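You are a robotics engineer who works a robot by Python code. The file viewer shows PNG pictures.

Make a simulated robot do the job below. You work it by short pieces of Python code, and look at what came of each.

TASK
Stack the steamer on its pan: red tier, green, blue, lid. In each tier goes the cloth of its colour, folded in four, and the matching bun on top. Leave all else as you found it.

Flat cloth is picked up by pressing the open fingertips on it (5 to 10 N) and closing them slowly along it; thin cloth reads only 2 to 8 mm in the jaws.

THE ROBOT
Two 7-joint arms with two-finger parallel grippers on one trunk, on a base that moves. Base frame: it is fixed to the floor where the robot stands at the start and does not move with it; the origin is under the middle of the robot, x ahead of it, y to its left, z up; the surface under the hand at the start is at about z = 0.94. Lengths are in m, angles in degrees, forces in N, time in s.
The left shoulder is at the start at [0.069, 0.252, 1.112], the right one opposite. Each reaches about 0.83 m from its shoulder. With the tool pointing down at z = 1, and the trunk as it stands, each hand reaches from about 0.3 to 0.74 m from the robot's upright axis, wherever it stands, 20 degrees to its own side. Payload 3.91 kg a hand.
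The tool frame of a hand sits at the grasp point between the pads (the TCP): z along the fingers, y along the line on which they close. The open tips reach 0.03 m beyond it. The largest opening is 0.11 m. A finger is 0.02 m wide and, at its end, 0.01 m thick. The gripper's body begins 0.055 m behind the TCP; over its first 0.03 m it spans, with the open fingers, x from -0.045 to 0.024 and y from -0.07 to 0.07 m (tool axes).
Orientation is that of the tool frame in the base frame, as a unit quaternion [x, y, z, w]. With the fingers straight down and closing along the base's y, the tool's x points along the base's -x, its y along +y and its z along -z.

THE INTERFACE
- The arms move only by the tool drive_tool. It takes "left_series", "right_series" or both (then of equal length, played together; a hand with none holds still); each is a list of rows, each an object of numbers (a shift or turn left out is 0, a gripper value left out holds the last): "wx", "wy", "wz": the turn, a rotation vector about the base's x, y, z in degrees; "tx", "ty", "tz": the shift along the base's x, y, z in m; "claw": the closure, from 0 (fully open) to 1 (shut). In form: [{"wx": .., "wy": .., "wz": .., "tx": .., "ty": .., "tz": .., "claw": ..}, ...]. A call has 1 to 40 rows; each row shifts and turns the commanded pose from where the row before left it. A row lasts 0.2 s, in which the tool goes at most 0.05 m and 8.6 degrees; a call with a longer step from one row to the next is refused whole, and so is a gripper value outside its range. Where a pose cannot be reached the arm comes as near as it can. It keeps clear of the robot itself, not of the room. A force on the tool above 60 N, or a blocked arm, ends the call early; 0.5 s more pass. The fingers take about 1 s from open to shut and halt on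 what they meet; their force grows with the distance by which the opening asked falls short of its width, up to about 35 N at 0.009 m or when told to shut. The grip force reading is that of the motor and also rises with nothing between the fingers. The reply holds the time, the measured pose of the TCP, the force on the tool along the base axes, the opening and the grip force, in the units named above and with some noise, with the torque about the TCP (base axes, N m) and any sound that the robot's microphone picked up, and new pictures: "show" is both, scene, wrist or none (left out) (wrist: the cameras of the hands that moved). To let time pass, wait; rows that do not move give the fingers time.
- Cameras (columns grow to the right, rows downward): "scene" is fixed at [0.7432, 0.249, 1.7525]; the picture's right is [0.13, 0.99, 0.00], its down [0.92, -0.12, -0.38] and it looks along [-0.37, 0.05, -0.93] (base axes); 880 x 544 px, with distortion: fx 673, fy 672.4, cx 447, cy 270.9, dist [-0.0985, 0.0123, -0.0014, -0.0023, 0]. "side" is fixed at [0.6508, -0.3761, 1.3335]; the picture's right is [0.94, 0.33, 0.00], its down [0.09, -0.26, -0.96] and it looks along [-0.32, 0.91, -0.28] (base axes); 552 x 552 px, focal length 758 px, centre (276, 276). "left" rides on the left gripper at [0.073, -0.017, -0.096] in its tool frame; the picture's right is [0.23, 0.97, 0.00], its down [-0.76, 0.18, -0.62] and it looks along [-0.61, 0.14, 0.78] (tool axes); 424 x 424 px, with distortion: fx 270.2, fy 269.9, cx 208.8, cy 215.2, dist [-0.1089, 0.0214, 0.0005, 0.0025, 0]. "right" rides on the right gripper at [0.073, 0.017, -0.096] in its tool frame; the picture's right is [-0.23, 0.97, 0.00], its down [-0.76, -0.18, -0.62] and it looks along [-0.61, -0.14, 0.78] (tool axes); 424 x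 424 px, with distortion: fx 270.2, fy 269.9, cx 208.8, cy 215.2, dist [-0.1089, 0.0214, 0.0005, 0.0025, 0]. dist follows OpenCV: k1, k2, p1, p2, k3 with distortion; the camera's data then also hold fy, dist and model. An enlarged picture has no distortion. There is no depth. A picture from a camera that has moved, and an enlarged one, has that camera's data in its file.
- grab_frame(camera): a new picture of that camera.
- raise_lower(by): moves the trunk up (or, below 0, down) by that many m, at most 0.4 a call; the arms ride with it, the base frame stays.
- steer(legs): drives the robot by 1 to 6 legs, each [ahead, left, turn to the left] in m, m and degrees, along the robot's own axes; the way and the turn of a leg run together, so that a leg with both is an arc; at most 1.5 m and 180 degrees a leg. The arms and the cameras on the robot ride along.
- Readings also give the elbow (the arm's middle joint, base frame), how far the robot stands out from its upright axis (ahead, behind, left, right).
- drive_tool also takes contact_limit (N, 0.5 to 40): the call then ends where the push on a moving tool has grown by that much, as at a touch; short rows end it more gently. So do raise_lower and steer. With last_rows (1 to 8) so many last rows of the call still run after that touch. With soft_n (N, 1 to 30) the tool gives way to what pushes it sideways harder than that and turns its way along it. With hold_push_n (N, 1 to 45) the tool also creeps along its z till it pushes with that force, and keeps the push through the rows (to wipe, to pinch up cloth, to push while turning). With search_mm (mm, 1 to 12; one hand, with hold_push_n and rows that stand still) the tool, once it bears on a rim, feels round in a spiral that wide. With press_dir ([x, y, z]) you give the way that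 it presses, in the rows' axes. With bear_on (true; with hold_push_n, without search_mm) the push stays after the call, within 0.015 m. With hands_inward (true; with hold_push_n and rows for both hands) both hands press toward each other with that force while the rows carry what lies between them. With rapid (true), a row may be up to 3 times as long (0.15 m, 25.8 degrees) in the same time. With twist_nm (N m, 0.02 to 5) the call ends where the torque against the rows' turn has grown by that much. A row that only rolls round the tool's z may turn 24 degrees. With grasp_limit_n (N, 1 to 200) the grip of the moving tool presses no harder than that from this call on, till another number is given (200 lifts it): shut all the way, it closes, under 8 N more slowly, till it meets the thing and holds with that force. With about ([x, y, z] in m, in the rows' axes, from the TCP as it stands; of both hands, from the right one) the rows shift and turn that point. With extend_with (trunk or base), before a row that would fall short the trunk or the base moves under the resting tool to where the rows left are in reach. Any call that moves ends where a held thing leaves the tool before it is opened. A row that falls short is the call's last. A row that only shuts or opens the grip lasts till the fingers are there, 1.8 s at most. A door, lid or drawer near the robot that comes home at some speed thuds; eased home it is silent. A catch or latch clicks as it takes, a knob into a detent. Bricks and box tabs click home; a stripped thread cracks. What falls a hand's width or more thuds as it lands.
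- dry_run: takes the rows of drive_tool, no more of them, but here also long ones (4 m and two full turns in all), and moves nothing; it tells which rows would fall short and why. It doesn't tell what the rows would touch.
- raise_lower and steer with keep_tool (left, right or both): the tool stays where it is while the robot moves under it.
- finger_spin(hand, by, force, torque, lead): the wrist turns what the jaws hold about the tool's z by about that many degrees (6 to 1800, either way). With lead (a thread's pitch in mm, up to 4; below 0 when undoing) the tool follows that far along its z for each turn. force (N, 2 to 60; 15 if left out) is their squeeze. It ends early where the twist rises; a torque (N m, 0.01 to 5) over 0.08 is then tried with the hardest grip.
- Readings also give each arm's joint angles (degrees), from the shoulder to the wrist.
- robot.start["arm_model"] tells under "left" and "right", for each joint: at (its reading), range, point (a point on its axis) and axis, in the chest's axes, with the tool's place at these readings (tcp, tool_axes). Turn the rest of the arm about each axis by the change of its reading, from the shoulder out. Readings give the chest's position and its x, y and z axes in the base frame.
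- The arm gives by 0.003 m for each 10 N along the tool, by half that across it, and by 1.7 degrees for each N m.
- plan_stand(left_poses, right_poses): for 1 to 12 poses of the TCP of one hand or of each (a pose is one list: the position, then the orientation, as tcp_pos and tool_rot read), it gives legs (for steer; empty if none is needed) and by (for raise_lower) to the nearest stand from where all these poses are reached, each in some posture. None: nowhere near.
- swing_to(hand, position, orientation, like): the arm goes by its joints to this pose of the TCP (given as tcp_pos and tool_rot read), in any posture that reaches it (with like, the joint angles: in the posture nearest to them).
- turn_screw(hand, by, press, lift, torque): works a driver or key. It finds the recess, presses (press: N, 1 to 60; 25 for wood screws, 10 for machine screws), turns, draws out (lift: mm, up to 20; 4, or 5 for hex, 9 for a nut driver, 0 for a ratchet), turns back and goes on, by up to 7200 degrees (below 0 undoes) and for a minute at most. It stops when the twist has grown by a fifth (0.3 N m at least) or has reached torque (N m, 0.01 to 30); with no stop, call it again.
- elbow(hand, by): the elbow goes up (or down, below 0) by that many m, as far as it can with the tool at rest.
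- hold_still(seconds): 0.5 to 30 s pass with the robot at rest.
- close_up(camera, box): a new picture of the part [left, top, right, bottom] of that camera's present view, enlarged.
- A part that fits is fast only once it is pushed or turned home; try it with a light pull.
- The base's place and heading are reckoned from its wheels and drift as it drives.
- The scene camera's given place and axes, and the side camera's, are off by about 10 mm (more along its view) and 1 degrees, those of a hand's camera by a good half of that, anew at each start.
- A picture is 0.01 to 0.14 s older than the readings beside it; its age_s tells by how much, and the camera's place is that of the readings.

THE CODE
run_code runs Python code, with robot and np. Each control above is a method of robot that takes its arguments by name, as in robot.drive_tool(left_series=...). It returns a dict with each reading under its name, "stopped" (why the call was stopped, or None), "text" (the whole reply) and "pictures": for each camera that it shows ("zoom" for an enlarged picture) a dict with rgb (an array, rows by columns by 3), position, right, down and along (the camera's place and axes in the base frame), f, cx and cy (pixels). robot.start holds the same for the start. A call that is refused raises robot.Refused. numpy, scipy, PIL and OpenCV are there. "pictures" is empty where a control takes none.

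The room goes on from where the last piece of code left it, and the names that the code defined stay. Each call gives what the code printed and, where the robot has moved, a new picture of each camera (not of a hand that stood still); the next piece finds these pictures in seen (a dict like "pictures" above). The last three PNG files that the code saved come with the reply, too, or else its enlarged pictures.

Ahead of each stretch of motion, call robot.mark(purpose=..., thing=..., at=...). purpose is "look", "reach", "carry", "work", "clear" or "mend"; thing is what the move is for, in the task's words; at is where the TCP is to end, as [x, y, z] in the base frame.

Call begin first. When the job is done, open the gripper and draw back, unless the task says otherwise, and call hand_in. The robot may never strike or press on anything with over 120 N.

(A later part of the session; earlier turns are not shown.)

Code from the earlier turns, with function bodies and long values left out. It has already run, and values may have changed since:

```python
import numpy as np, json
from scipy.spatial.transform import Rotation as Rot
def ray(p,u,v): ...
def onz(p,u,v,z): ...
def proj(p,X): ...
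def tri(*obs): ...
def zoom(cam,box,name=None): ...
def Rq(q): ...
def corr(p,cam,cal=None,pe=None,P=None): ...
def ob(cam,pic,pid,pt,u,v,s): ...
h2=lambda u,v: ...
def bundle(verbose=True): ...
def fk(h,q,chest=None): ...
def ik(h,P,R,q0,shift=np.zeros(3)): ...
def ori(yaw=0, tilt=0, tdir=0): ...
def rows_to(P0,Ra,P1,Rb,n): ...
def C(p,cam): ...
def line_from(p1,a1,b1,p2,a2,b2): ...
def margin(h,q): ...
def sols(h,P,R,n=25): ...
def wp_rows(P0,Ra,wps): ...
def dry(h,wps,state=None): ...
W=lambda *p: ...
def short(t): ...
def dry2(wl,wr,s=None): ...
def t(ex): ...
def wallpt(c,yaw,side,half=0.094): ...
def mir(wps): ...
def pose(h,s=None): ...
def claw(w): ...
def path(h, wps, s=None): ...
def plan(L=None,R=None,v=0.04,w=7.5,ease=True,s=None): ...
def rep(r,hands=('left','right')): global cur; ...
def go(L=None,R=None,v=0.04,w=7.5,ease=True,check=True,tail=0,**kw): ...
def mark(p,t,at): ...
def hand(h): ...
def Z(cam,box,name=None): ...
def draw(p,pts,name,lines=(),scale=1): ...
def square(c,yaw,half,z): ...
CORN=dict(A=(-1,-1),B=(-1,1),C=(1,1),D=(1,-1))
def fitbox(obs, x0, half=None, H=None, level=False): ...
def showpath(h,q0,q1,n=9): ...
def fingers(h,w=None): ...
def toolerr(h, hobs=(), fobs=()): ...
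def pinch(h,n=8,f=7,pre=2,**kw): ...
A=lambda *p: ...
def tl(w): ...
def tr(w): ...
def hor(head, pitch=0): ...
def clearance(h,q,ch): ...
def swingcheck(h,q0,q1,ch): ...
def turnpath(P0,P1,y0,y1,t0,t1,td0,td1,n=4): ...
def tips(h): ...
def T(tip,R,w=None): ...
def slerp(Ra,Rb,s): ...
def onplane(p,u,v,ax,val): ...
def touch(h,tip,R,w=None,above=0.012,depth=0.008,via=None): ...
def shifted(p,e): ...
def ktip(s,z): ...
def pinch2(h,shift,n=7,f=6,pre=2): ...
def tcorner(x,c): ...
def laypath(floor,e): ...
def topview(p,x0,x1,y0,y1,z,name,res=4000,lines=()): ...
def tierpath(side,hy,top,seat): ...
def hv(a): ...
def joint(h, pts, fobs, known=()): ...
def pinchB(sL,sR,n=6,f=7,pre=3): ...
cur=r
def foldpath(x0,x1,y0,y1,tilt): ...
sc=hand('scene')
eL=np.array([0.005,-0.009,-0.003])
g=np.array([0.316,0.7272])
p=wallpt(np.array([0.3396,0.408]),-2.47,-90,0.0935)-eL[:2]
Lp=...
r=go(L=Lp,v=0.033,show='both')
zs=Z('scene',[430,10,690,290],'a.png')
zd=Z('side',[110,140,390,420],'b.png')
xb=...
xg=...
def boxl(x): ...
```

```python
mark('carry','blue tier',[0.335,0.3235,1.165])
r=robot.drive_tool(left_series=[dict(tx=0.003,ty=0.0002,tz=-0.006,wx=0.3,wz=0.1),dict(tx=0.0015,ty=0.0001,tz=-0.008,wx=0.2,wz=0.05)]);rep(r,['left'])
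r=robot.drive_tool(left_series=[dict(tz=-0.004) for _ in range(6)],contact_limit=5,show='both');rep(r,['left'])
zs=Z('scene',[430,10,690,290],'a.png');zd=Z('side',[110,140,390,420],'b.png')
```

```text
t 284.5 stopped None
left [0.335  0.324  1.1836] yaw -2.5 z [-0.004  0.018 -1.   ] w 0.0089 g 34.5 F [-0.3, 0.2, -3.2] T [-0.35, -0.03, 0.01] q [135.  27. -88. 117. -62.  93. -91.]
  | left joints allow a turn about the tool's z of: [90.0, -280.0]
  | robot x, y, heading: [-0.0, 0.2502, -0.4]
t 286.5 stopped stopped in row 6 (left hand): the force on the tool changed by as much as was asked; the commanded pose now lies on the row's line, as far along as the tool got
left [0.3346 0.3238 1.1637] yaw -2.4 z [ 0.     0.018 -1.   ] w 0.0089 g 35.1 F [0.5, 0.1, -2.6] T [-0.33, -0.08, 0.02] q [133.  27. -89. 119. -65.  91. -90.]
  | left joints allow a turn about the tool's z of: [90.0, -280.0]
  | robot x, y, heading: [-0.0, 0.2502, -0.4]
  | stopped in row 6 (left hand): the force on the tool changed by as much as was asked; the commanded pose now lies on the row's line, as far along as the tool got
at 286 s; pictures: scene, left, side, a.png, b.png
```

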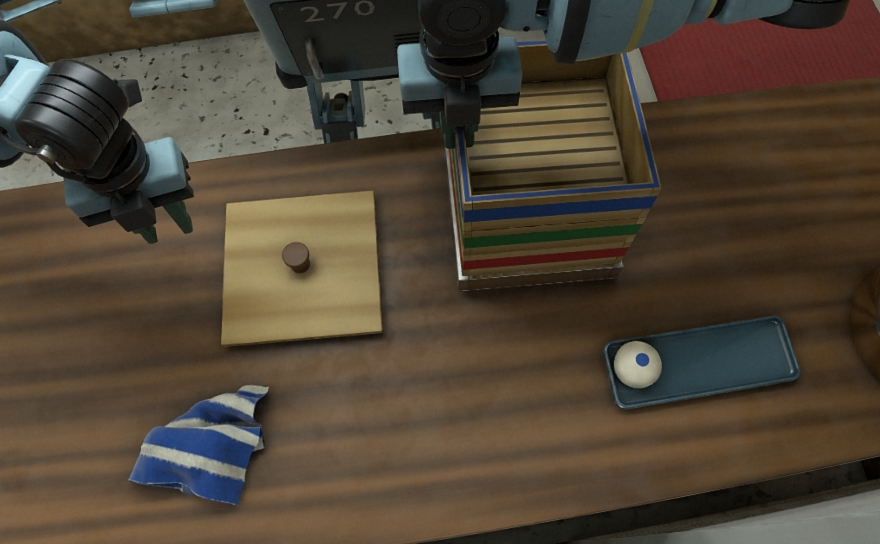

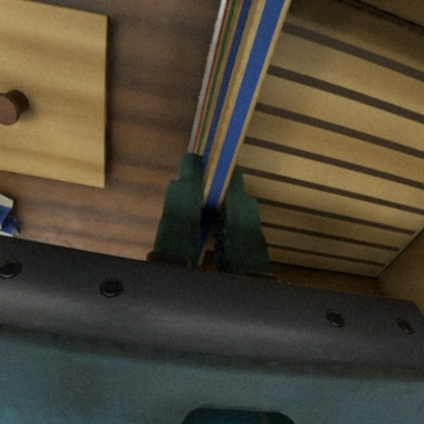

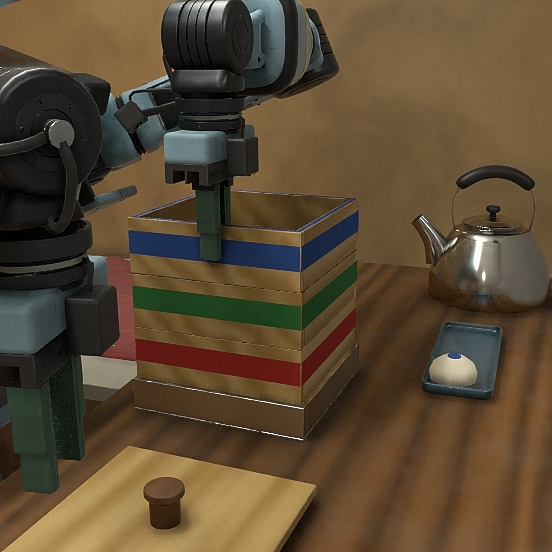

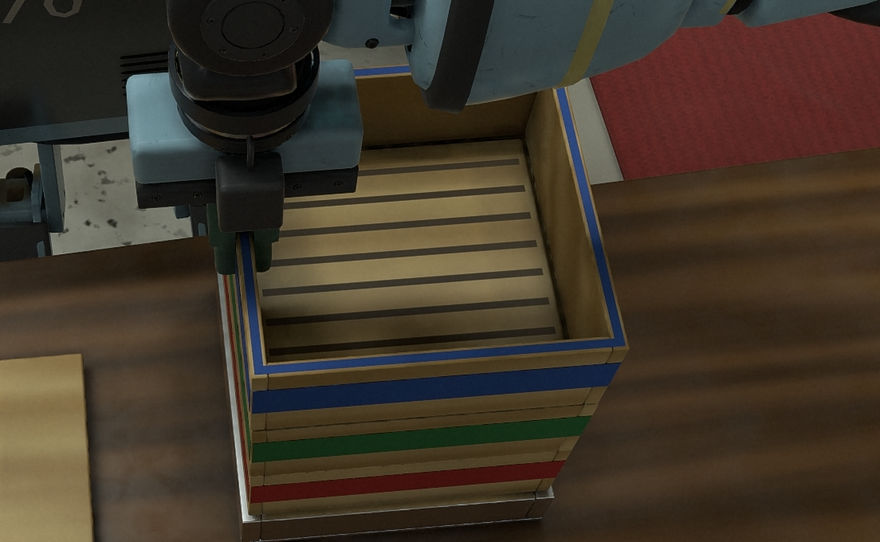

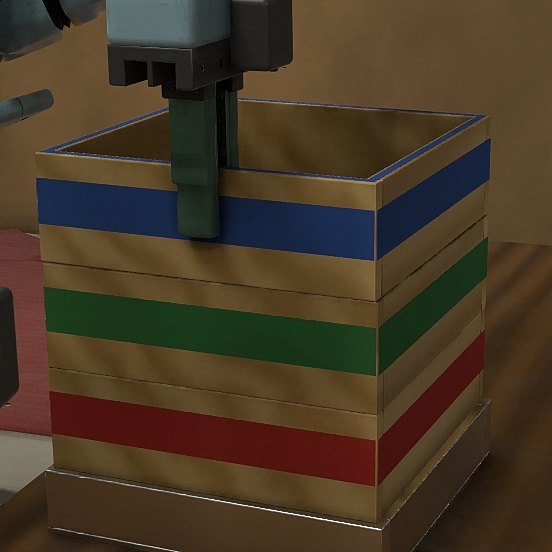

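```python
mark('clear','blue tier',[0.335,0.322,1.225])
r=robot.drive_tool(left_series=[dict(claw=claw(0.03))]);rep(r,['left'])
P,_=pose('left')
r=go(L=[(P+[0,0,0.03],ori(-2.4),None),(P+[0.0,-0.004,0.062],ori(-2.4),None)],v=0.03)
zb=Z('scene',[110,375,290,515],'a.png');zr=Z('right',[170,210,310,350],'b.png');zd=Z('side',[110,140,390,420],'c.png')
```

```text
t 287.0 stopped None
left [0.3346 0.3238 1.1637] yaw -2.4 z [ 0.     0.018 -1.   ] w 0.0297 g 0.0 F [0.1, 0.2, 0.1] T [-0.03, 0.0, 0.01] q [133.  27. -89. 119. -65.  91. -90.]
  | left joints allow a turn about the tool's z of: [90.0, -280.0]
  | robot x, y, heading: [-0.0, 0.2502, -0.4]
t 288.2 stopped None
left [0.3342 0.3202 1.2258] yaw -2.5 z [-0.002 -0.002 -1.   ] w 0.0297 g 0.1 F [0.1, 0.1, -0.2] T [-0.01, 0.01, 0.01] q [137.  26. -84. 113. -58.  97. -92.]
  | left joints allow a turn about the tool's z of: [90.0, -280.0]
  | robot x, y, heading: [-0.0, 0.2502, -0.4]
at 288 s; pictures: scene, left, side, a.png, b.png, c.png
```

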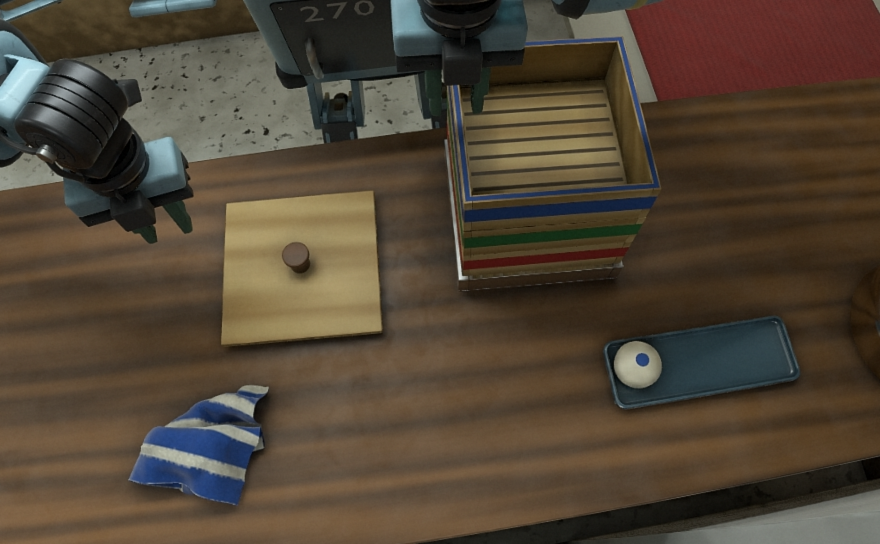

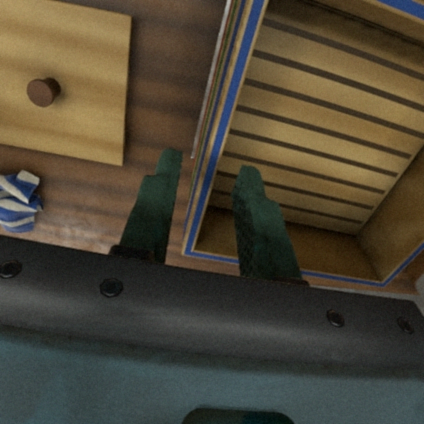

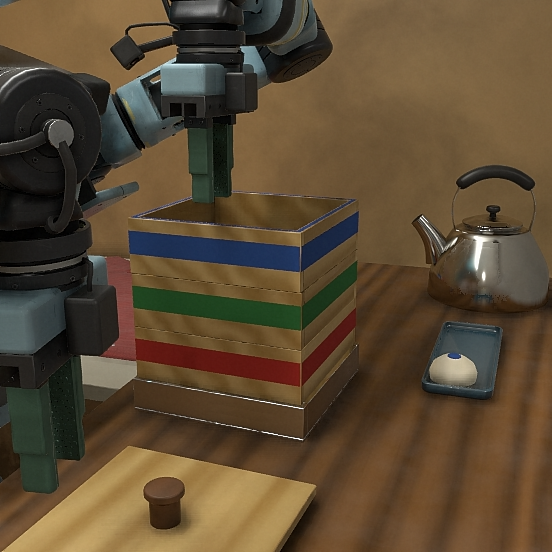

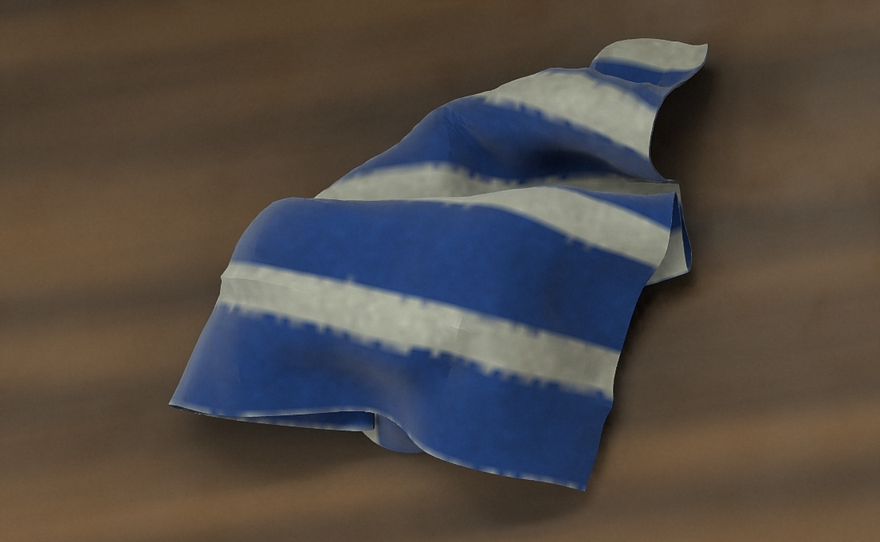

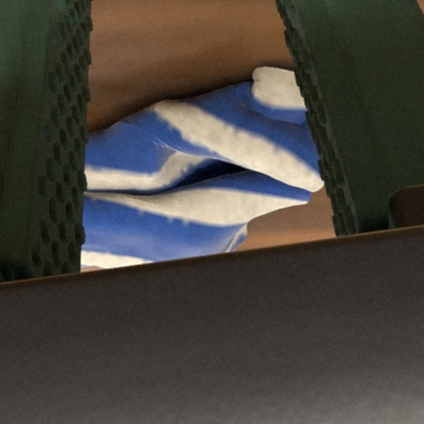

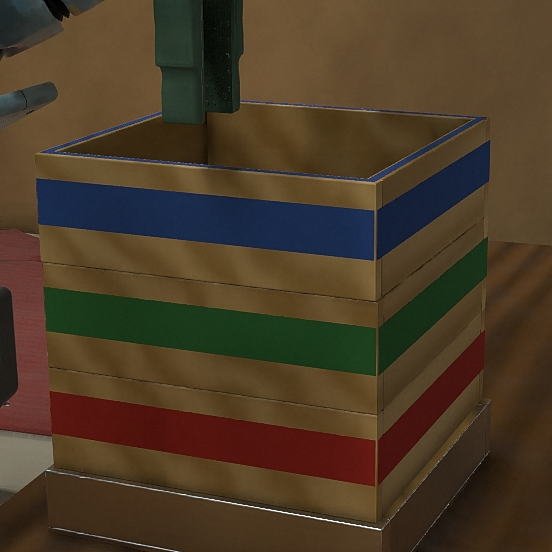

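```python
zl=Z('left',[0,150,100,250],'b.png')
for nm,uv in dict(W=(707,44),W2=(690,75),Wb=(645,39),Wc=(592,66),e1=(680,185),e2=(690,270),e3=(615,390),e4=(600,440),B=(585,490),f1=(500,474),f2=(420,448),F=(170,405)).items():
    print(nm,onz(zb,*uv,0.948).round(4),onz(zb,*uv,0.97).round(4))
zf=Z('scene',[480,400,880,544],'a.png')
zr2=Z('right',[0,230,424,350],'c.png')
print([onz(sc,*uv,0.943).round(3) for uv in [(420,543),(650,500),(878,458)]])
print({k:v for k,v in cur.items() if 'chest' in k or 'elbow' in k})
```

```text
W [0.5298 0.0574 0.948 ] [0.5356 0.0627 0.97  ]
W2 [0.5393 0.0516 0.948 ] [0.5449 0.057  0.97  ]
Wb [0.5254 0.0373 0.948 ] [0.5313 0.0431 0.97  ]
Wc [0.532  0.0199 0.948 ] [0.5378 0.0262 0.97  ]
e1 [0.5745 0.0474 0.948 ] [0.5791 0.0529 0.97  ]
e2 [0.6017 0.0498 0.948 ] [0.6055 0.0553 0.97  ]
e3 [0.6351 0.0256 0.948 ] [0.638  0.0318 0.97  ]
e4 [0.6494 0.0208 0.948 ] [0.6519 0.0271 0.97  ]
B [0.6634 0.016  0.948 ] [0.6655 0.0224 0.97  ]
f1 [ 0.6552 -0.0098  0.948 ] [ 0.6576 -0.0027  0.97  ]
f2 [ 0.6443 -0.0342  0.948 ] [ 0.6469 -0.0264  0.97  ]
F [ 0.621  -0.1113  0.948 ] [ 0.6243 -0.1013  0.97  ]
[array([0.73 , 0.217, 0.943]), array([0.722, 0.484, 0.943]), array([0.721, 0.775, 0.943])]
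{'left_elbow': [0.31, 0.6241, 1.363], 'right_elbow': [0.2061, -0.2829, 1.272], 'chest position': [0.0191, 0.2509, 1.2163], 'chest axes': [[0.9511, -0.0013, -0.3088], [0.0014, 1.0, 0.0001], [0.3088, -0.0005, 0.9511]]}
at 288 s; pictures: b.png, a.png, c.png
```

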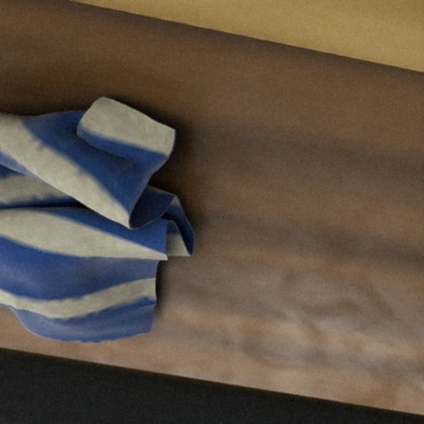

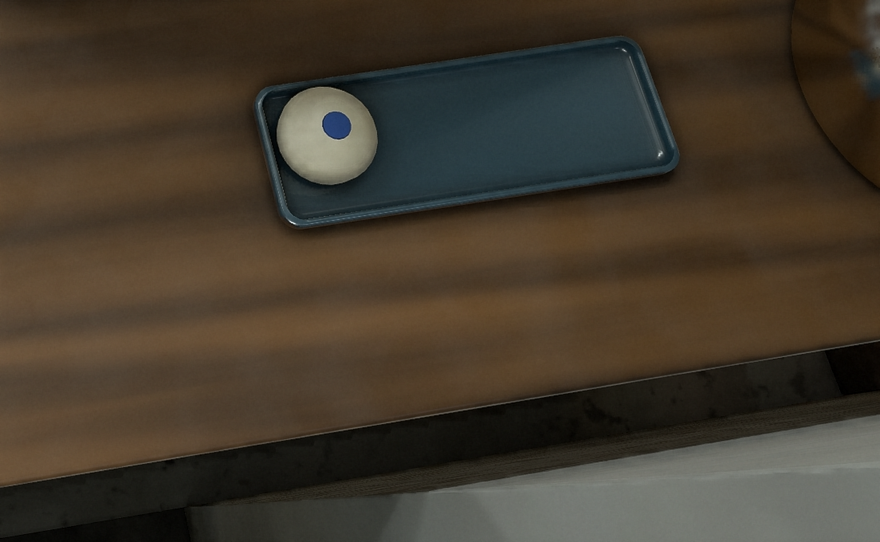

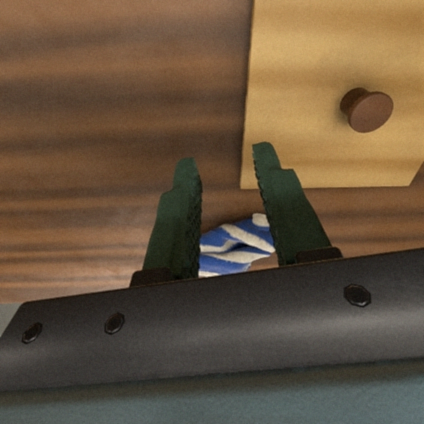

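```python
print(zf['position'])
for nm,uv in dict(edge=(860,343),skirt_lo=(860,394),skirt_hi=(860,418),band=(860,464),bottom=(860,541),l1=(240,500),l2=(190,508),l3=(190,540),l4=(60,530),leg=(825,352),leg2=(840,398)).items():
    o,d=ray(zf,*uv);print(nm,(d/-d[2]).round(4),'z=0:',onz(zf,*uv,0).round(3),'z=.94',onz(zf,*uv,0.94).round(3))
zl2=Z('left',[330,200,424,330],'b.png')
zk=Z('side',[420,210,552,320],'c.png')
```

```text
[0.7396 0.2469 1.7414]
edge [-0.0258  0.6594 -1.    ] z=0: [0.695 1.395 0.   ] z=.94 [0.719 0.775 0.94 ]
skirt_lo [ 0.0068  0.646  -1.    ] z=0: [0.751 1.372 0.   ] z=.94 [0.745 0.765 0.94 ]
skirt_hi [ 0.0218  0.6398 -1.    ] z=0: [0.778 1.361 0.   ] z=.94 [0.757 0.76  0.94 ]
band [ 0.0501  0.6281 -1.    ] z=0: [0.827 1.341 0.   ] z=.94 [0.78 0.75 0.94]
bottom [ 0.096   0.6092 -1.    ] z=0: [0.907 1.308 0.   ] z=.94 [0.817 0.735 0.94 ]
l1 [ 0.0155  0.2057 -1.    ] z=0: [0.767 0.605 0.   ] z=.94 [0.752 0.412 0.94 ]
l2 [ 0.0159  0.1713 -1.    ] z=0: [0.767 0.545 0.   ] z=.94 [0.752 0.384 0.94 ]
l3 [ 0.0352  0.1672 -1.    ] z=0: [0.801 0.538 0.   ] z=.94 [0.768 0.381 0.94 ]
l4 [ 0.0175  0.0824 -1.    ] z=0: [0.77 0.39 0.  ] z=.94 [0.754 0.313 0.94 ]
leg [-0.0233  0.6327 -1.    ] z=0: [0.699 1.349 0.   ] z=.94 [0.721 0.754 0.94 ]
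leg2 [ 0.0075  0.6312 -1.    ] z=0: [0.753 1.346 0.   ] z=.94 [0.746 0.753 0.94 ]
at 288 s; pictures: b.png, c.png
```

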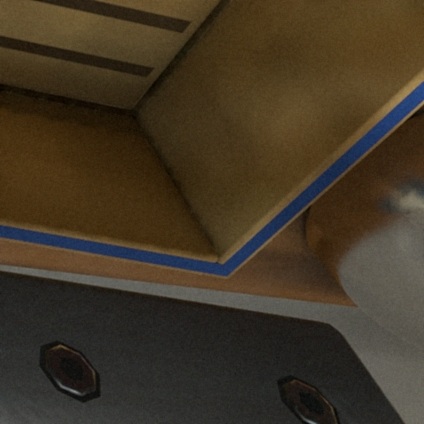

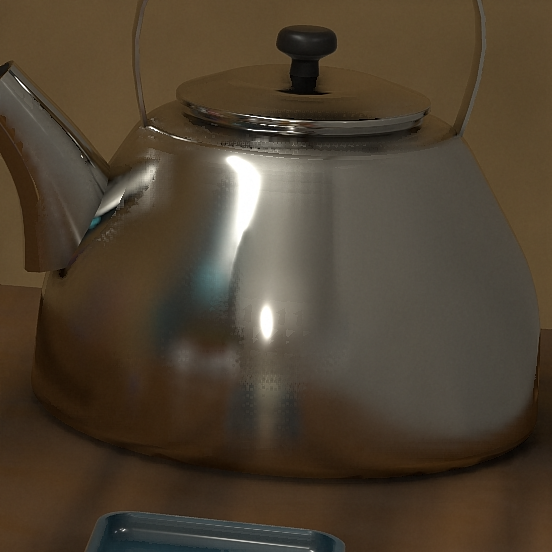

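```python
for q in ([113,3,-102,93,-86,78,-90],[114,45,-106,76,-83,80,-108],[120,46,-105,77,-80,86,-108],[117,3,-99,95,-82,81,-90]):
    P,R,pts,_=fk('left',q);print(P.round(3),'sh',pts[1].round(3),'elb',pts[3].round(3),'wr',pts[5].round(3))
sh=np.array([0,-0.34,0])
def chk(h,tip,R,q0,sh=sh):
    P=np.array(tip)-0.03*R[:,2]
    q,e1,e2=ik(h,P,R,np.array(q0,float),sh);_,_,pts,_=fk(h,q)
    print(h,np.round(tip,3),'q',q.round(0),'err %.1f %.1f'%(e1,e2),'elb',(pts[3]+sh).round(3),'wr',(pts[5]+sh).round(3));return q
q0=[114,20,-104,85,-85,79,-95]
q=chk('left',[0.545,0.05,0.946],ori(0),q0)
for tip,R in [([0.50,-0.042,1.25],ori(-90)),([0.395,-0.042,1.125],ori(-90)),([0.305,-0.042,1.078],ori(-90)),([0.433,-0.042,0.96],ori(-90,25,180))]:
    q=chk('left',tip,R,q)
qr=cur['right_joints'] if 'right_joints' in cur else None
print([k for k in cur if 'joint' in k])
print(robot.dry_run(**plan(None,[T([0.652,0.0,0.99],ori(-19)),T([0.652,0.0,0.94],ori(-19))]))['text'][:500])
```

```text
[0.408 0.19  0.982] sh [0.038 0.503 1.21 ] elb [0.372 0.491 1.233] wr [0.406 0.19  1.172]
[0.571 0.593 0.987] sh [0.038 0.503 1.21 ] elb [0.294 0.718 1.229] wr [0.571 0.593 1.177]
[0.567 0.595 1.048] sh [0.038 0.503 1.21 ] elb [0.287 0.722 1.255] wr [0.568 0.596 1.238]
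[0.396 0.187 1.023] sh [0.038 0.503 1.21 ] elb [0.369 0.49  1.258] wr [0.395 0.186 1.213]
left [0.545 0.05  0.946] q [ 112.   26. -104.   83.  -85.   78. -124.] err 0.0 0.0 elb [0.35  0.282 1.225] wr [0.545 0.05  1.166]
left [ 0.5   -0.042  1.25 ] q [ 122.   15.  -65.   94.  -77.  113. -170.] err 89.4 16.4 elb [0.355 0.221 1.3  ] wr [ 0.403 -0.047  1.445]
left [ 0.395 -0.042  1.125] q [ 108.   17.  -66.  111.  -82.  113. -170.] err 26.4 4.8 elb [0.365 0.235 1.221] wr [ 0.366 -0.048  1.344]
left [ 0.305 -0.042  1.078] q [ 103.   18.  -68.  125.  -82.  110. -163.] err 0.0 0.0 elb [0.363 0.242 1.191] wr [ 0.305 -0.042  1.298]
left [ 0.433 -0.042  0.96 ] q [  86.   15.  -66.  100.  -87.  113. -170.] err 80.8 15.0 elb [0.347 0.223 1.097] wr [ 0.441 -0.056  1.191]
['left_joint angles', 'right_joint angles', "left joints allow a turn about the tool's z of"]
every row is in reach
at 288 s; pictures: scene, side
```

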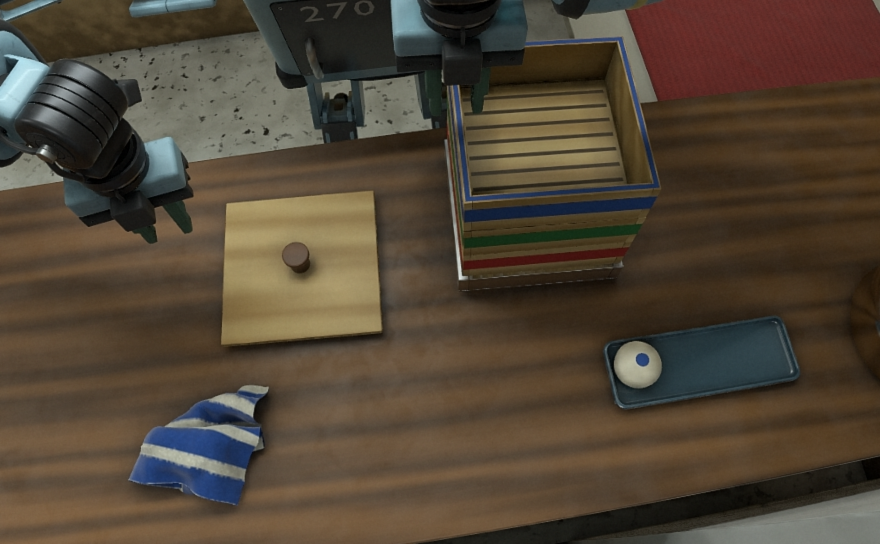

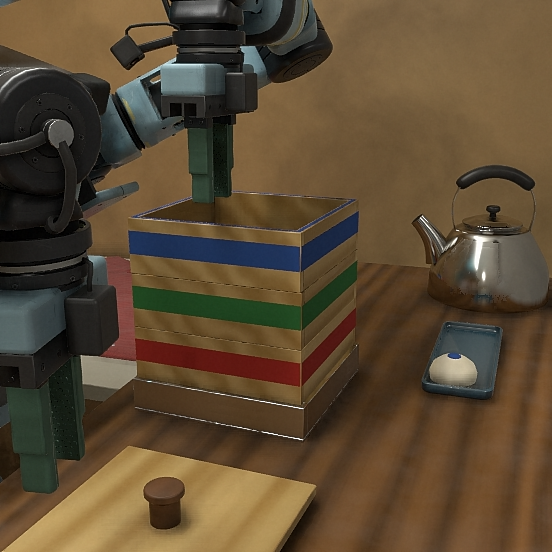

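```python
def both(yl,yr,sp=0.24,dy=0.36):
    pts=[(0.50,1.25,0),(0.488,1.205,0),(0.462,1.168,0),(0.395,1.125,0),(0.305,1.078,0),(0.35,1.03,10),(0.433,0.96,25)]
    L=[T([x,-0.042+dy,z],ori(yl,t_,180)) for x,z,t_ in pts];R=[T([x,-0.042-sp+dy,z],ori(yr,t_,180)) for x,z,t_ in pts]
    rows={}
    for h,W in (('left',L),('right',R)):
        P,Rm=pose(h);rr=[]
        for P2,R2,_ in W:
            t=P2-P;rv=np.degrees(Rot.from_matrix(R2@Rm.T).as_rotvec());rr.append(dict(tx=t[0],ty=t[1],tz=t[2],wx=rv[0],wy=rv[1],wz=rv[2]));P,Rm=P2,R2
        rows[h+'_series']=[{k:float(v) for k,v in x.items()} for x in rr]
    return robot.dry_run(**rows)['text'][:420]
for yl,yr,sp in [(90,-90,0.24),(90,-90,0.225),(100,-80,0.23),(90,90,0.24)]:
    print(yl,yr,sp,both(yl,yr,sp))
```

```text
90 -90 0.24 every row is in reach
90 -90 0.225 every row is in reach
100 -80 0.23 every row is in reach
90 90 0.24 every row is in reach
at 288 s; pictures: scene, side
```

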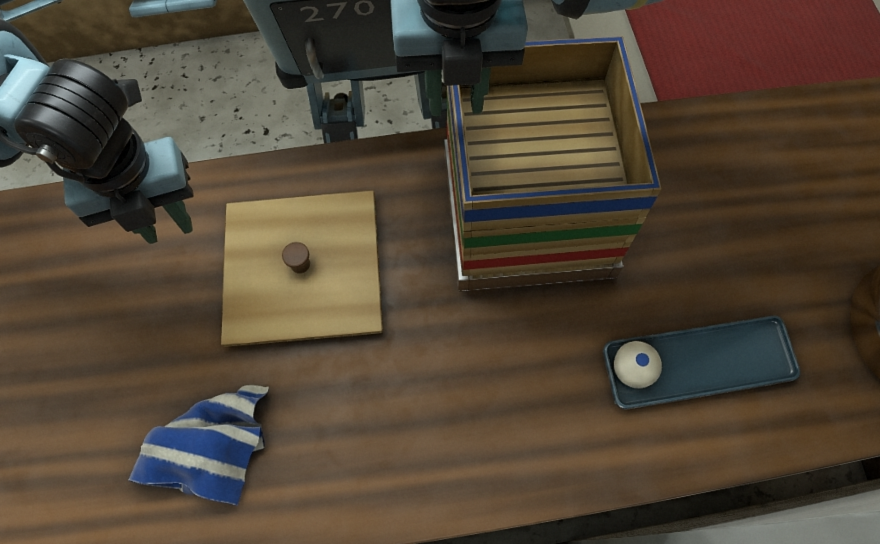

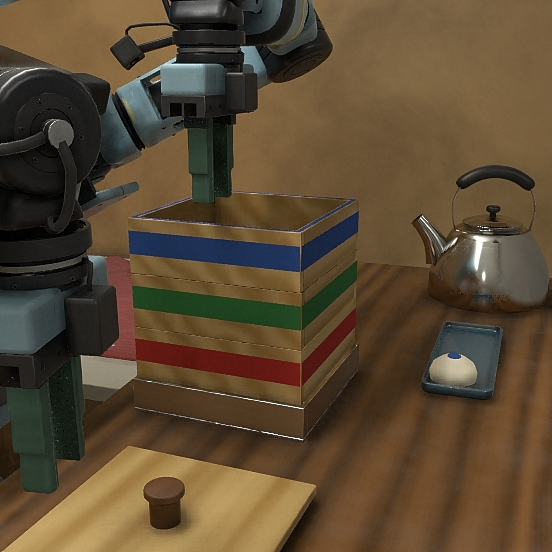

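```python
print(both(90,-90,0.15));print(both(90,-90,0.19))
zd=Z('side',[90,0,290,200],'b.png')
P,R=pose('left');P=P+eL
for uv in [(53,130),(90,100),(135,140),(95,185),(130,90)]:
    o,d=ray(zd,*uv);X=o+d*((P[1]-0.017)-o[1])/d[1];print(uv,(R.T@(X-P)).round(3))
```

```text
every row is in reach
every row is in reach
(53, 130) [ 0.1   -0.022 -0.117]
(90, 100) [ 0.085 -0.021 -0.127]
(135, 140) [ 0.068 -0.02  -0.114]
(95, 185) [ 0.085 -0.021 -0.098]
(130, 90) [ 0.069 -0.02  -0.13 ]
at 288 s; pictures: scene, side, b.png
```

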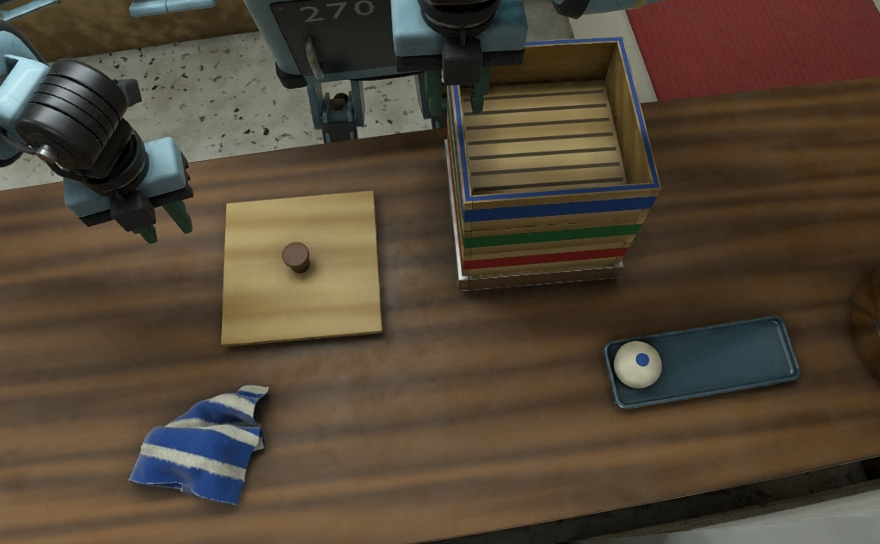

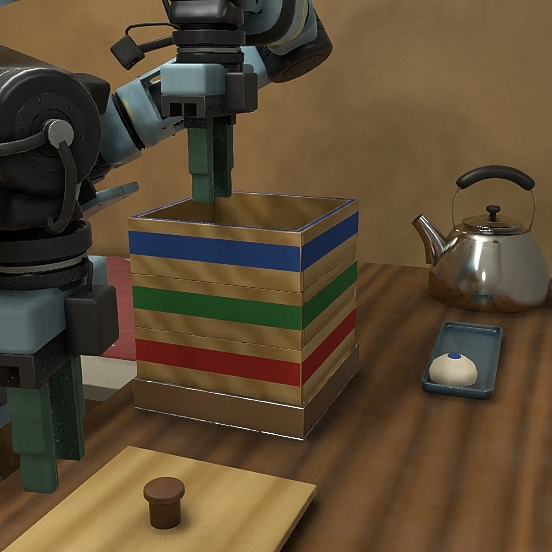

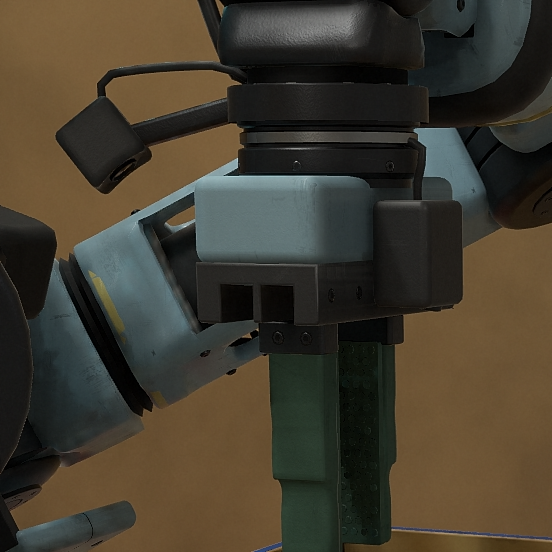

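```python
mark('reach','blue cloth',[0.640,-0.002,1.025])
Rp=[T([0.50,-0.012,1.06],ori(-5),0.028),T([0.615,-0.003,1.035],ori(-17),0.028),T([0.640,-0.002,0.995],ori(-19),0.028)]
r=go(R=Rp,v=0.04,show='both',grasp_limit_n=200)
hr=hand('right');zr=Z('right',[110,40,330,260],'b.png');zb=Z('scene',[110,375,290,515],'a.png')
```

```text
t 290.4 stopped None
right [ 0.6397 -0.0019  1.0251] yaw -18.9 z [-0.006  0.003 -1.   ] w 0.0273 g 0.2 F [0.1, 0.3, 0.3] T [-0.02, 0.0, -0.01] q [ 113.   24. -101.   51.   99.  -86.   45.]
  | right joints allow a turn about the tool's z of: [130.0, -210.0]
  | robot x, y, heading: [-0.0, 0.2502, -0.4]
at 290 s; pictures: scene, right, side, b.png, a.png
```

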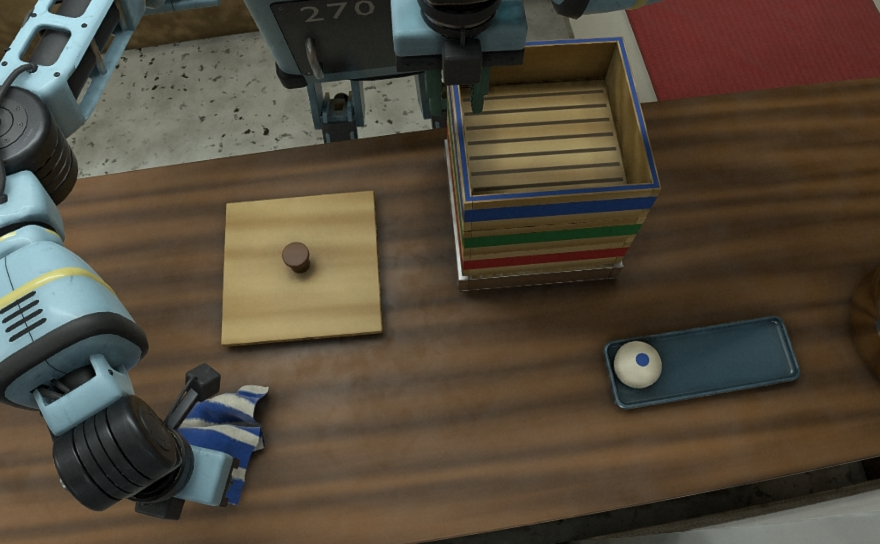

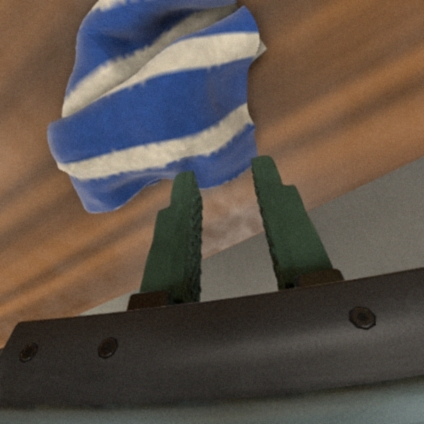

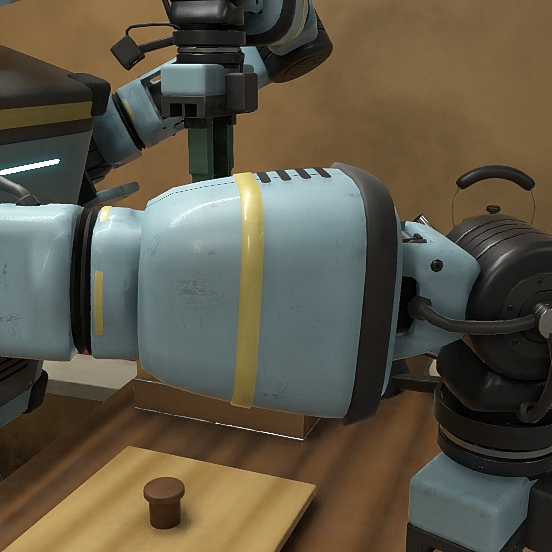

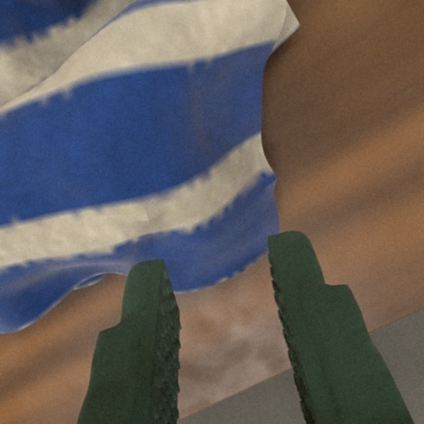

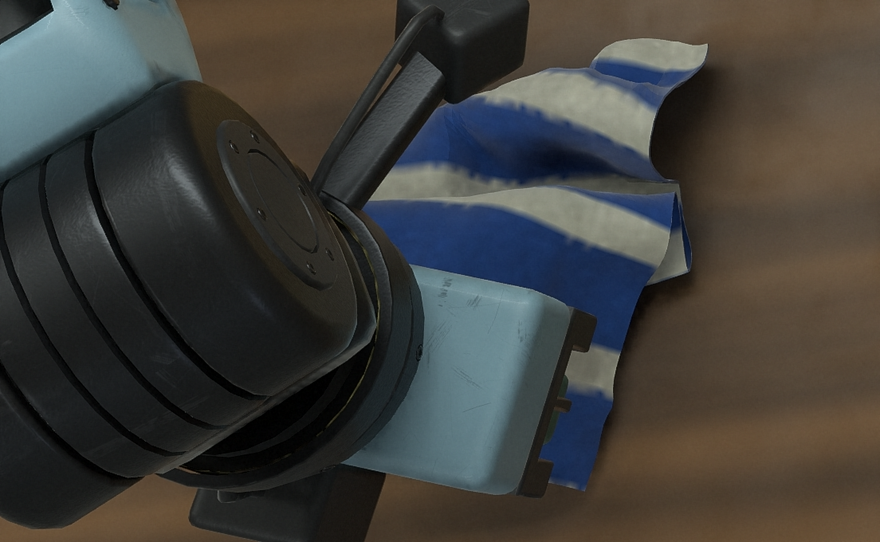

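```python
e,X=joint('right',[(zb,620,350,zr,262,133),(zb,613,398,zr,274,175),(zb,690,272,zr,300,24),(zb,670,232,zr,288,2) ][:3],[])
for z in (0.944,0.952):
    print(z,[onz(zr,*uv,z).round(4)[:2] for uv in [(262,133),(274,175),(279,225),(266,252),(215,283),(180,292),(300,24)]])
print([onz(zb,*uv,0.948).round(4)[:2] for uv in [(620,350),(613,398),(585,490),(500,474),(690,272)]])
P,R=pose('right')
def fing(P,R,w): return [[P+R@np.array([x,s*y,0.03]) for x,y in ((-.01,w/2),(.01,w/2),(.01,w/2+.01),(-.01,w/2+.01),(-.01,w/2))] for s in(1,-1)]
draw(zr,[],'b.png',fing(np.array([0.640,-0.002,0.974]),R,0.028),scale=2)
```

```text
right e [-0.0022  0.0037 -0.0007] pts [[0.6234 0.0278 0.9491]
 [0.6376 0.0252 0.9491]
 [0.6026 0.0502 0.9497]] res [ 0.1 -0.  -0.   0.1 -0.1  0.   0.1 -0.1 -0.   0.   0.  -0. ]
0.944 [array([0.6274, 0.0239]), array([0.6421, 0.0212]), array([0.6601, 0.0145]), array([0.6676, 0.0054]), array([ 0.6692, -0.0184]), array([ 0.6653, -0.0327]), array([0.606 , 0.0472])]
0.952 [array([0.6249, 0.0241]), array([0.639 , 0.0215]), array([0.6561, 0.0152]), array([0.6632, 0.0065]), array([ 0.6648, -0.0162]), array([ 0.6611, -0.0298]), array([0.6046, 0.0462])]
[array([0.6233, 0.0274]), array([0.6375, 0.025 ]), array([0.6634, 0.016 ]), array([ 0.6552, -0.0098]), array([0.6023, 0.0498])]
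at 290 s; pictures: b.png
```

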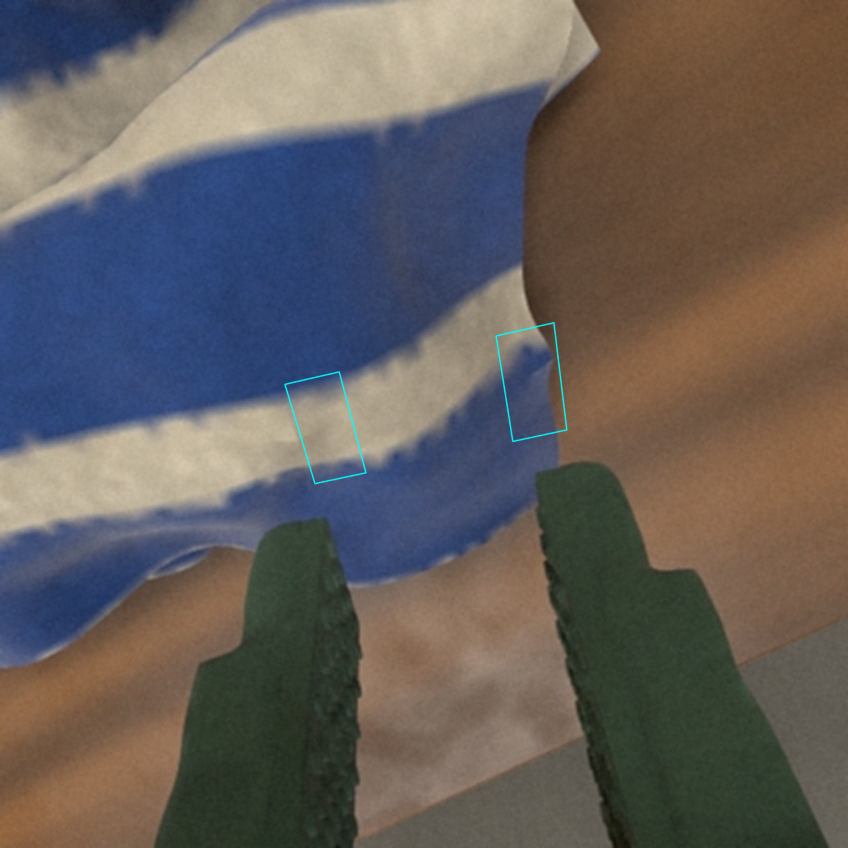

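```python
mark('reach','blue cloth',[0.647,-0.0025,0.972])
go(R=[T([0.647,-0.0025,0.958],ori(-19))],v=0.02)
r=robot.drive_tool(right_series=[dict(tz=-0.004) for _ in range(6)],contact_limit=3,show='wrist');rep(r,['right']);print(tips('right'))
mark('work','blue cloth',[0.647,-0.0025,0.972])
r=pinch('right',n=7,f=7,show='wrist');print(tips('right'))
zr=Z('right',[110,40,330,260],'b.png')
```

```text
t 291.4 stopped None
right [ 0.6472 -0.0028  0.9879] yaw -18.9 z [ 0.006  0.001 -1.   ] w 0.0273 g 0.1 F [-0.6, 0.2, 0.2] T [-0.01, -0.09, 0.0] q [ 110.   22. -103.   48.  100.  -82.   43.]
  | right joints allow a turn about the tool's z of: [130.0, -210.0]
  | robot x, y, heading: [-0.0, 0.2503, -0.4]
t 293.1 stopped stopped in row 6 (right hand): the force on the tool changed by as much as was asked; the commanded pose now lies on the row's line, as far along as the tool got
right [ 0.6471 -0.0032  0.973 ] yaw -18.9 z [ 0.006 -0.001 -1.   ] w 0.0273 g 0.1 F [-0.4, 0.4, 1.2] T [-0.04, -0.03, -0.02] q [ 108.   22. -103.   47.   99.  -81.   43.]
  | right joints allow a turn about the tool's z of: [130.0, -210.0]
  | robot x, y, heading: [-0.0, 0.2502, -0.4]
  | stopped in row 6 (right hand): the force on the tool changed by as much as was asked; the commanded pose now lies on the row's line, as far along as the tool got
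[ 0.6473 -0.0032  0.943 ]
t 296.5 stopped None
right [ 0.6467 -0.0031  0.971 ] yaw -19.2 z [ 0.008 -0.001 -1.   ] w 0.003 g 34.6 F [-1.0, -0.1, 7.9] T [-0.06, 0.01, 0.0] q [ 108.   22. -102.   47.   98.  -81.   43.]
  | right joints allow a turn about the tool's z of: [130.0, -210.0]
  | robot x, y, heading: [-0.0, 0.2502, -0.4]
[ 0.6469 -0.0031  0.941 ]
at 297 s; pictures: scene, right, side, b.png
```

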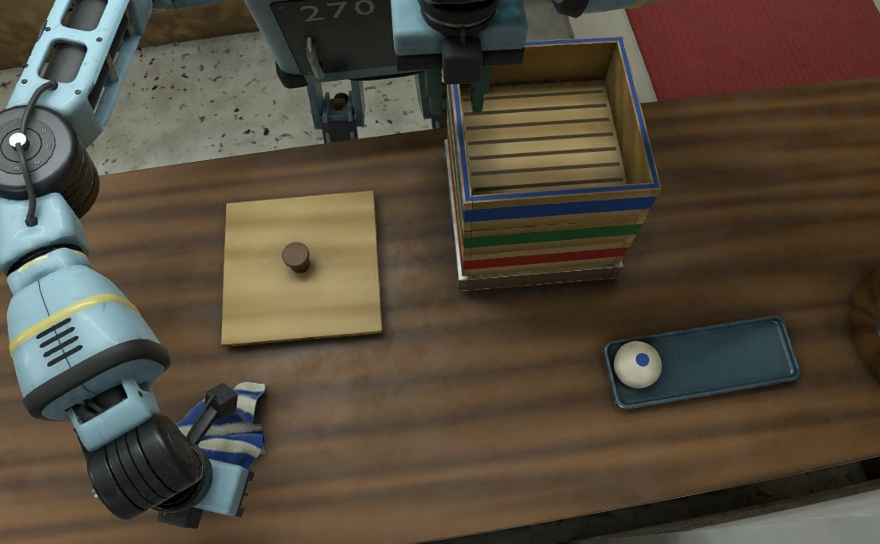

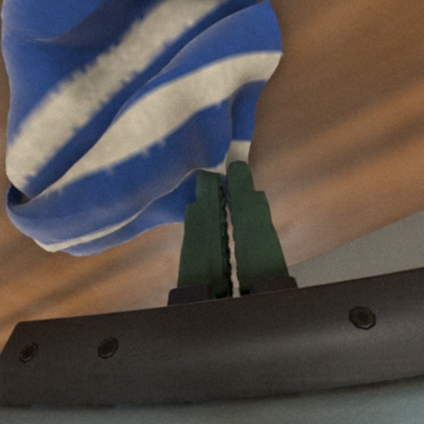

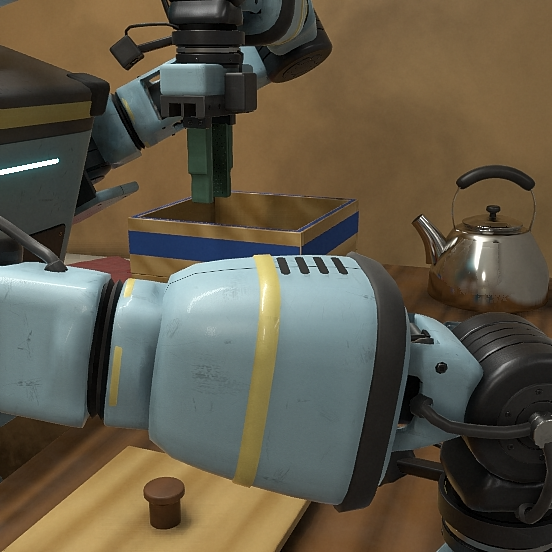

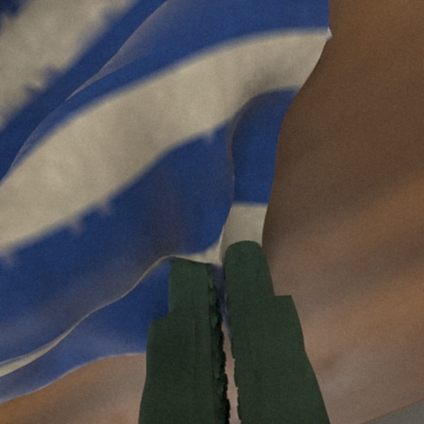

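```python
mark('work','blue cloth',[0.60,-0.115,1.04])
Rp=[T([0.645,-0.008,0.975],ori(-21)),T([0.63,-0.055,1.01],ori(-32)),T([0.60,-0.115,1.012],ori(-45))]
r=go(R=Rp,v=0.02,show='both')
hr=hand('right');zb=Z('scene',[90,340,310,515],'a.png')
```

```text
t 298.9 stopped None
right [ 0.6003 -0.1146  1.0384] yaw -44.9 z [ 0.001  0.002 -1.   ] w 0.003 g 35.5 F [-0.4, 0.2, 0.2] T [0.0, -0.06, 0.02] q [ 116.   42. -103.   64.   99.  -86.   66.]
  | right joints allow a turn about the tool's z of: [100.0, -230.0]
  | robot x, y, heading: [-0.0, 0.2503, -0.4]
at 299 s; pictures: scene, right, side, a.png
```

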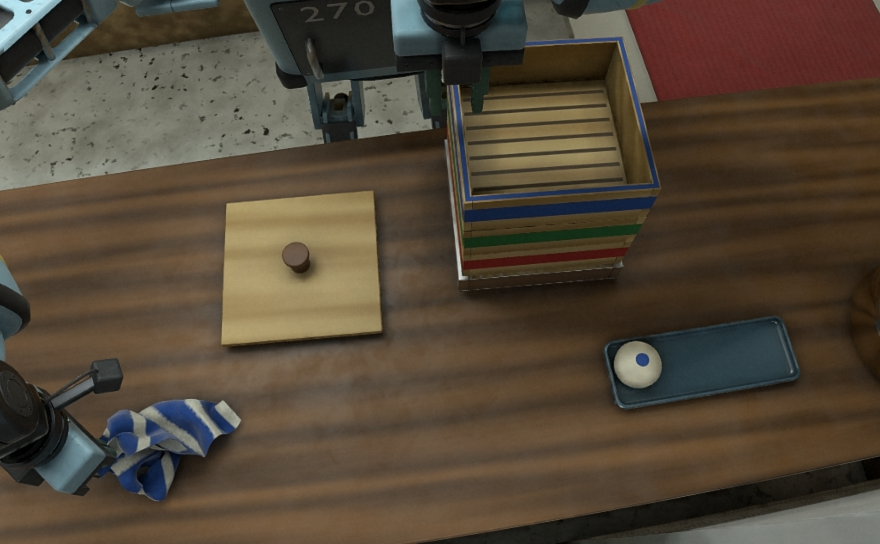

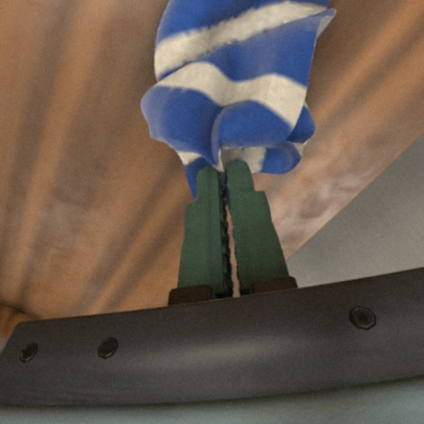

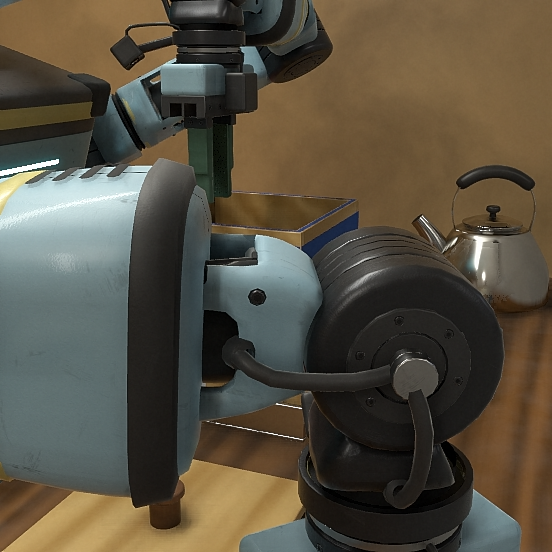

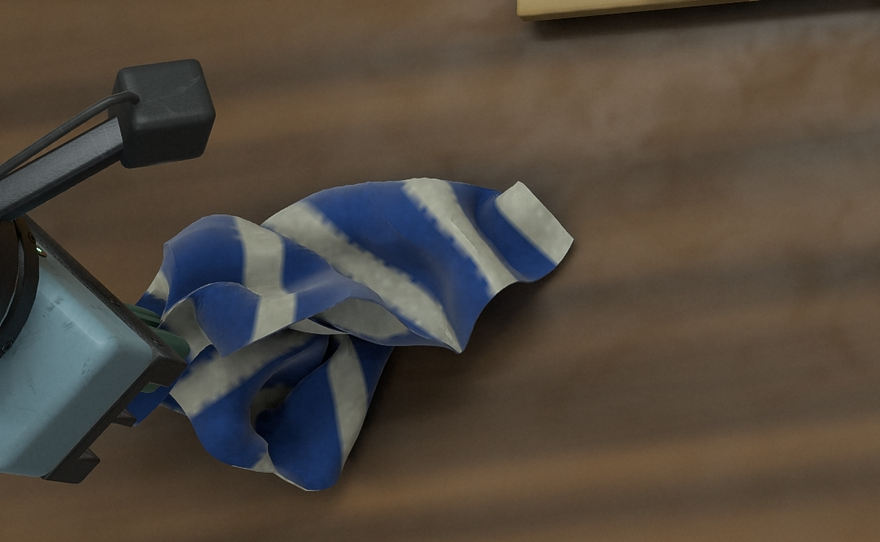

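```python
print([onz(zb,*uv,0.947).round(4) for uv in [(573,240),(520,181),(530,282),(497,200)]])
P,R=pose('right')
q=chk('right',tips('right'),R,cur['right_joint angles'],np.array([0,-0.35,0]))
mark('reach','blue cloth',[0.334,-0.03,1.226])
r=robot.steer(legs=[[0,-0.35,0.4]],keep_tool='right');rep(r)
zb=Z('scene',[90,340,310,515],'a.png')
```

```text
[array([0.566 , 0.0227, 0.947 ]), array([0.5393, 0.0018, 0.947 ]), array([0.5804, 0.0055, 0.947 ]), array([ 0.5458, -0.0075,  0.947 ])]
right [ 0.6   -0.115  1.008] q [ 114.   -1. -100.   47.  102.  -87.   92.] err 0.0 0.0 elb [ 0.369 -0.319  1.24 ] wr [ 0.6   -0.115  1.228]
t 306.5 stopped None
left [ 0.333  -0.0256  1.2254] yaw -2.1 z [-0.002 -0.002 -1.   ] w 0.0297 g 0.0 F [0.1, 0.1, -0.1] T [-0.02, 0.01, 0.0] q [137.  26. -84. 113. -58.  97. -92.]
right [ 0.5993 -0.1127  1.0378] yaw -44.7 z [-0.002  0.001 -1.   ] w 0.003 g 35.1 F [-0.3, 0.4, 0.1] T [-0.03, -0.05, 0.02] q [ 114.    0. -100.   48.  102.  -86.   92.]
  | robot x, y, heading: [-0.002, -0.097, 0.3]
at 307 s; pictures: scene, left, side, a.png
```

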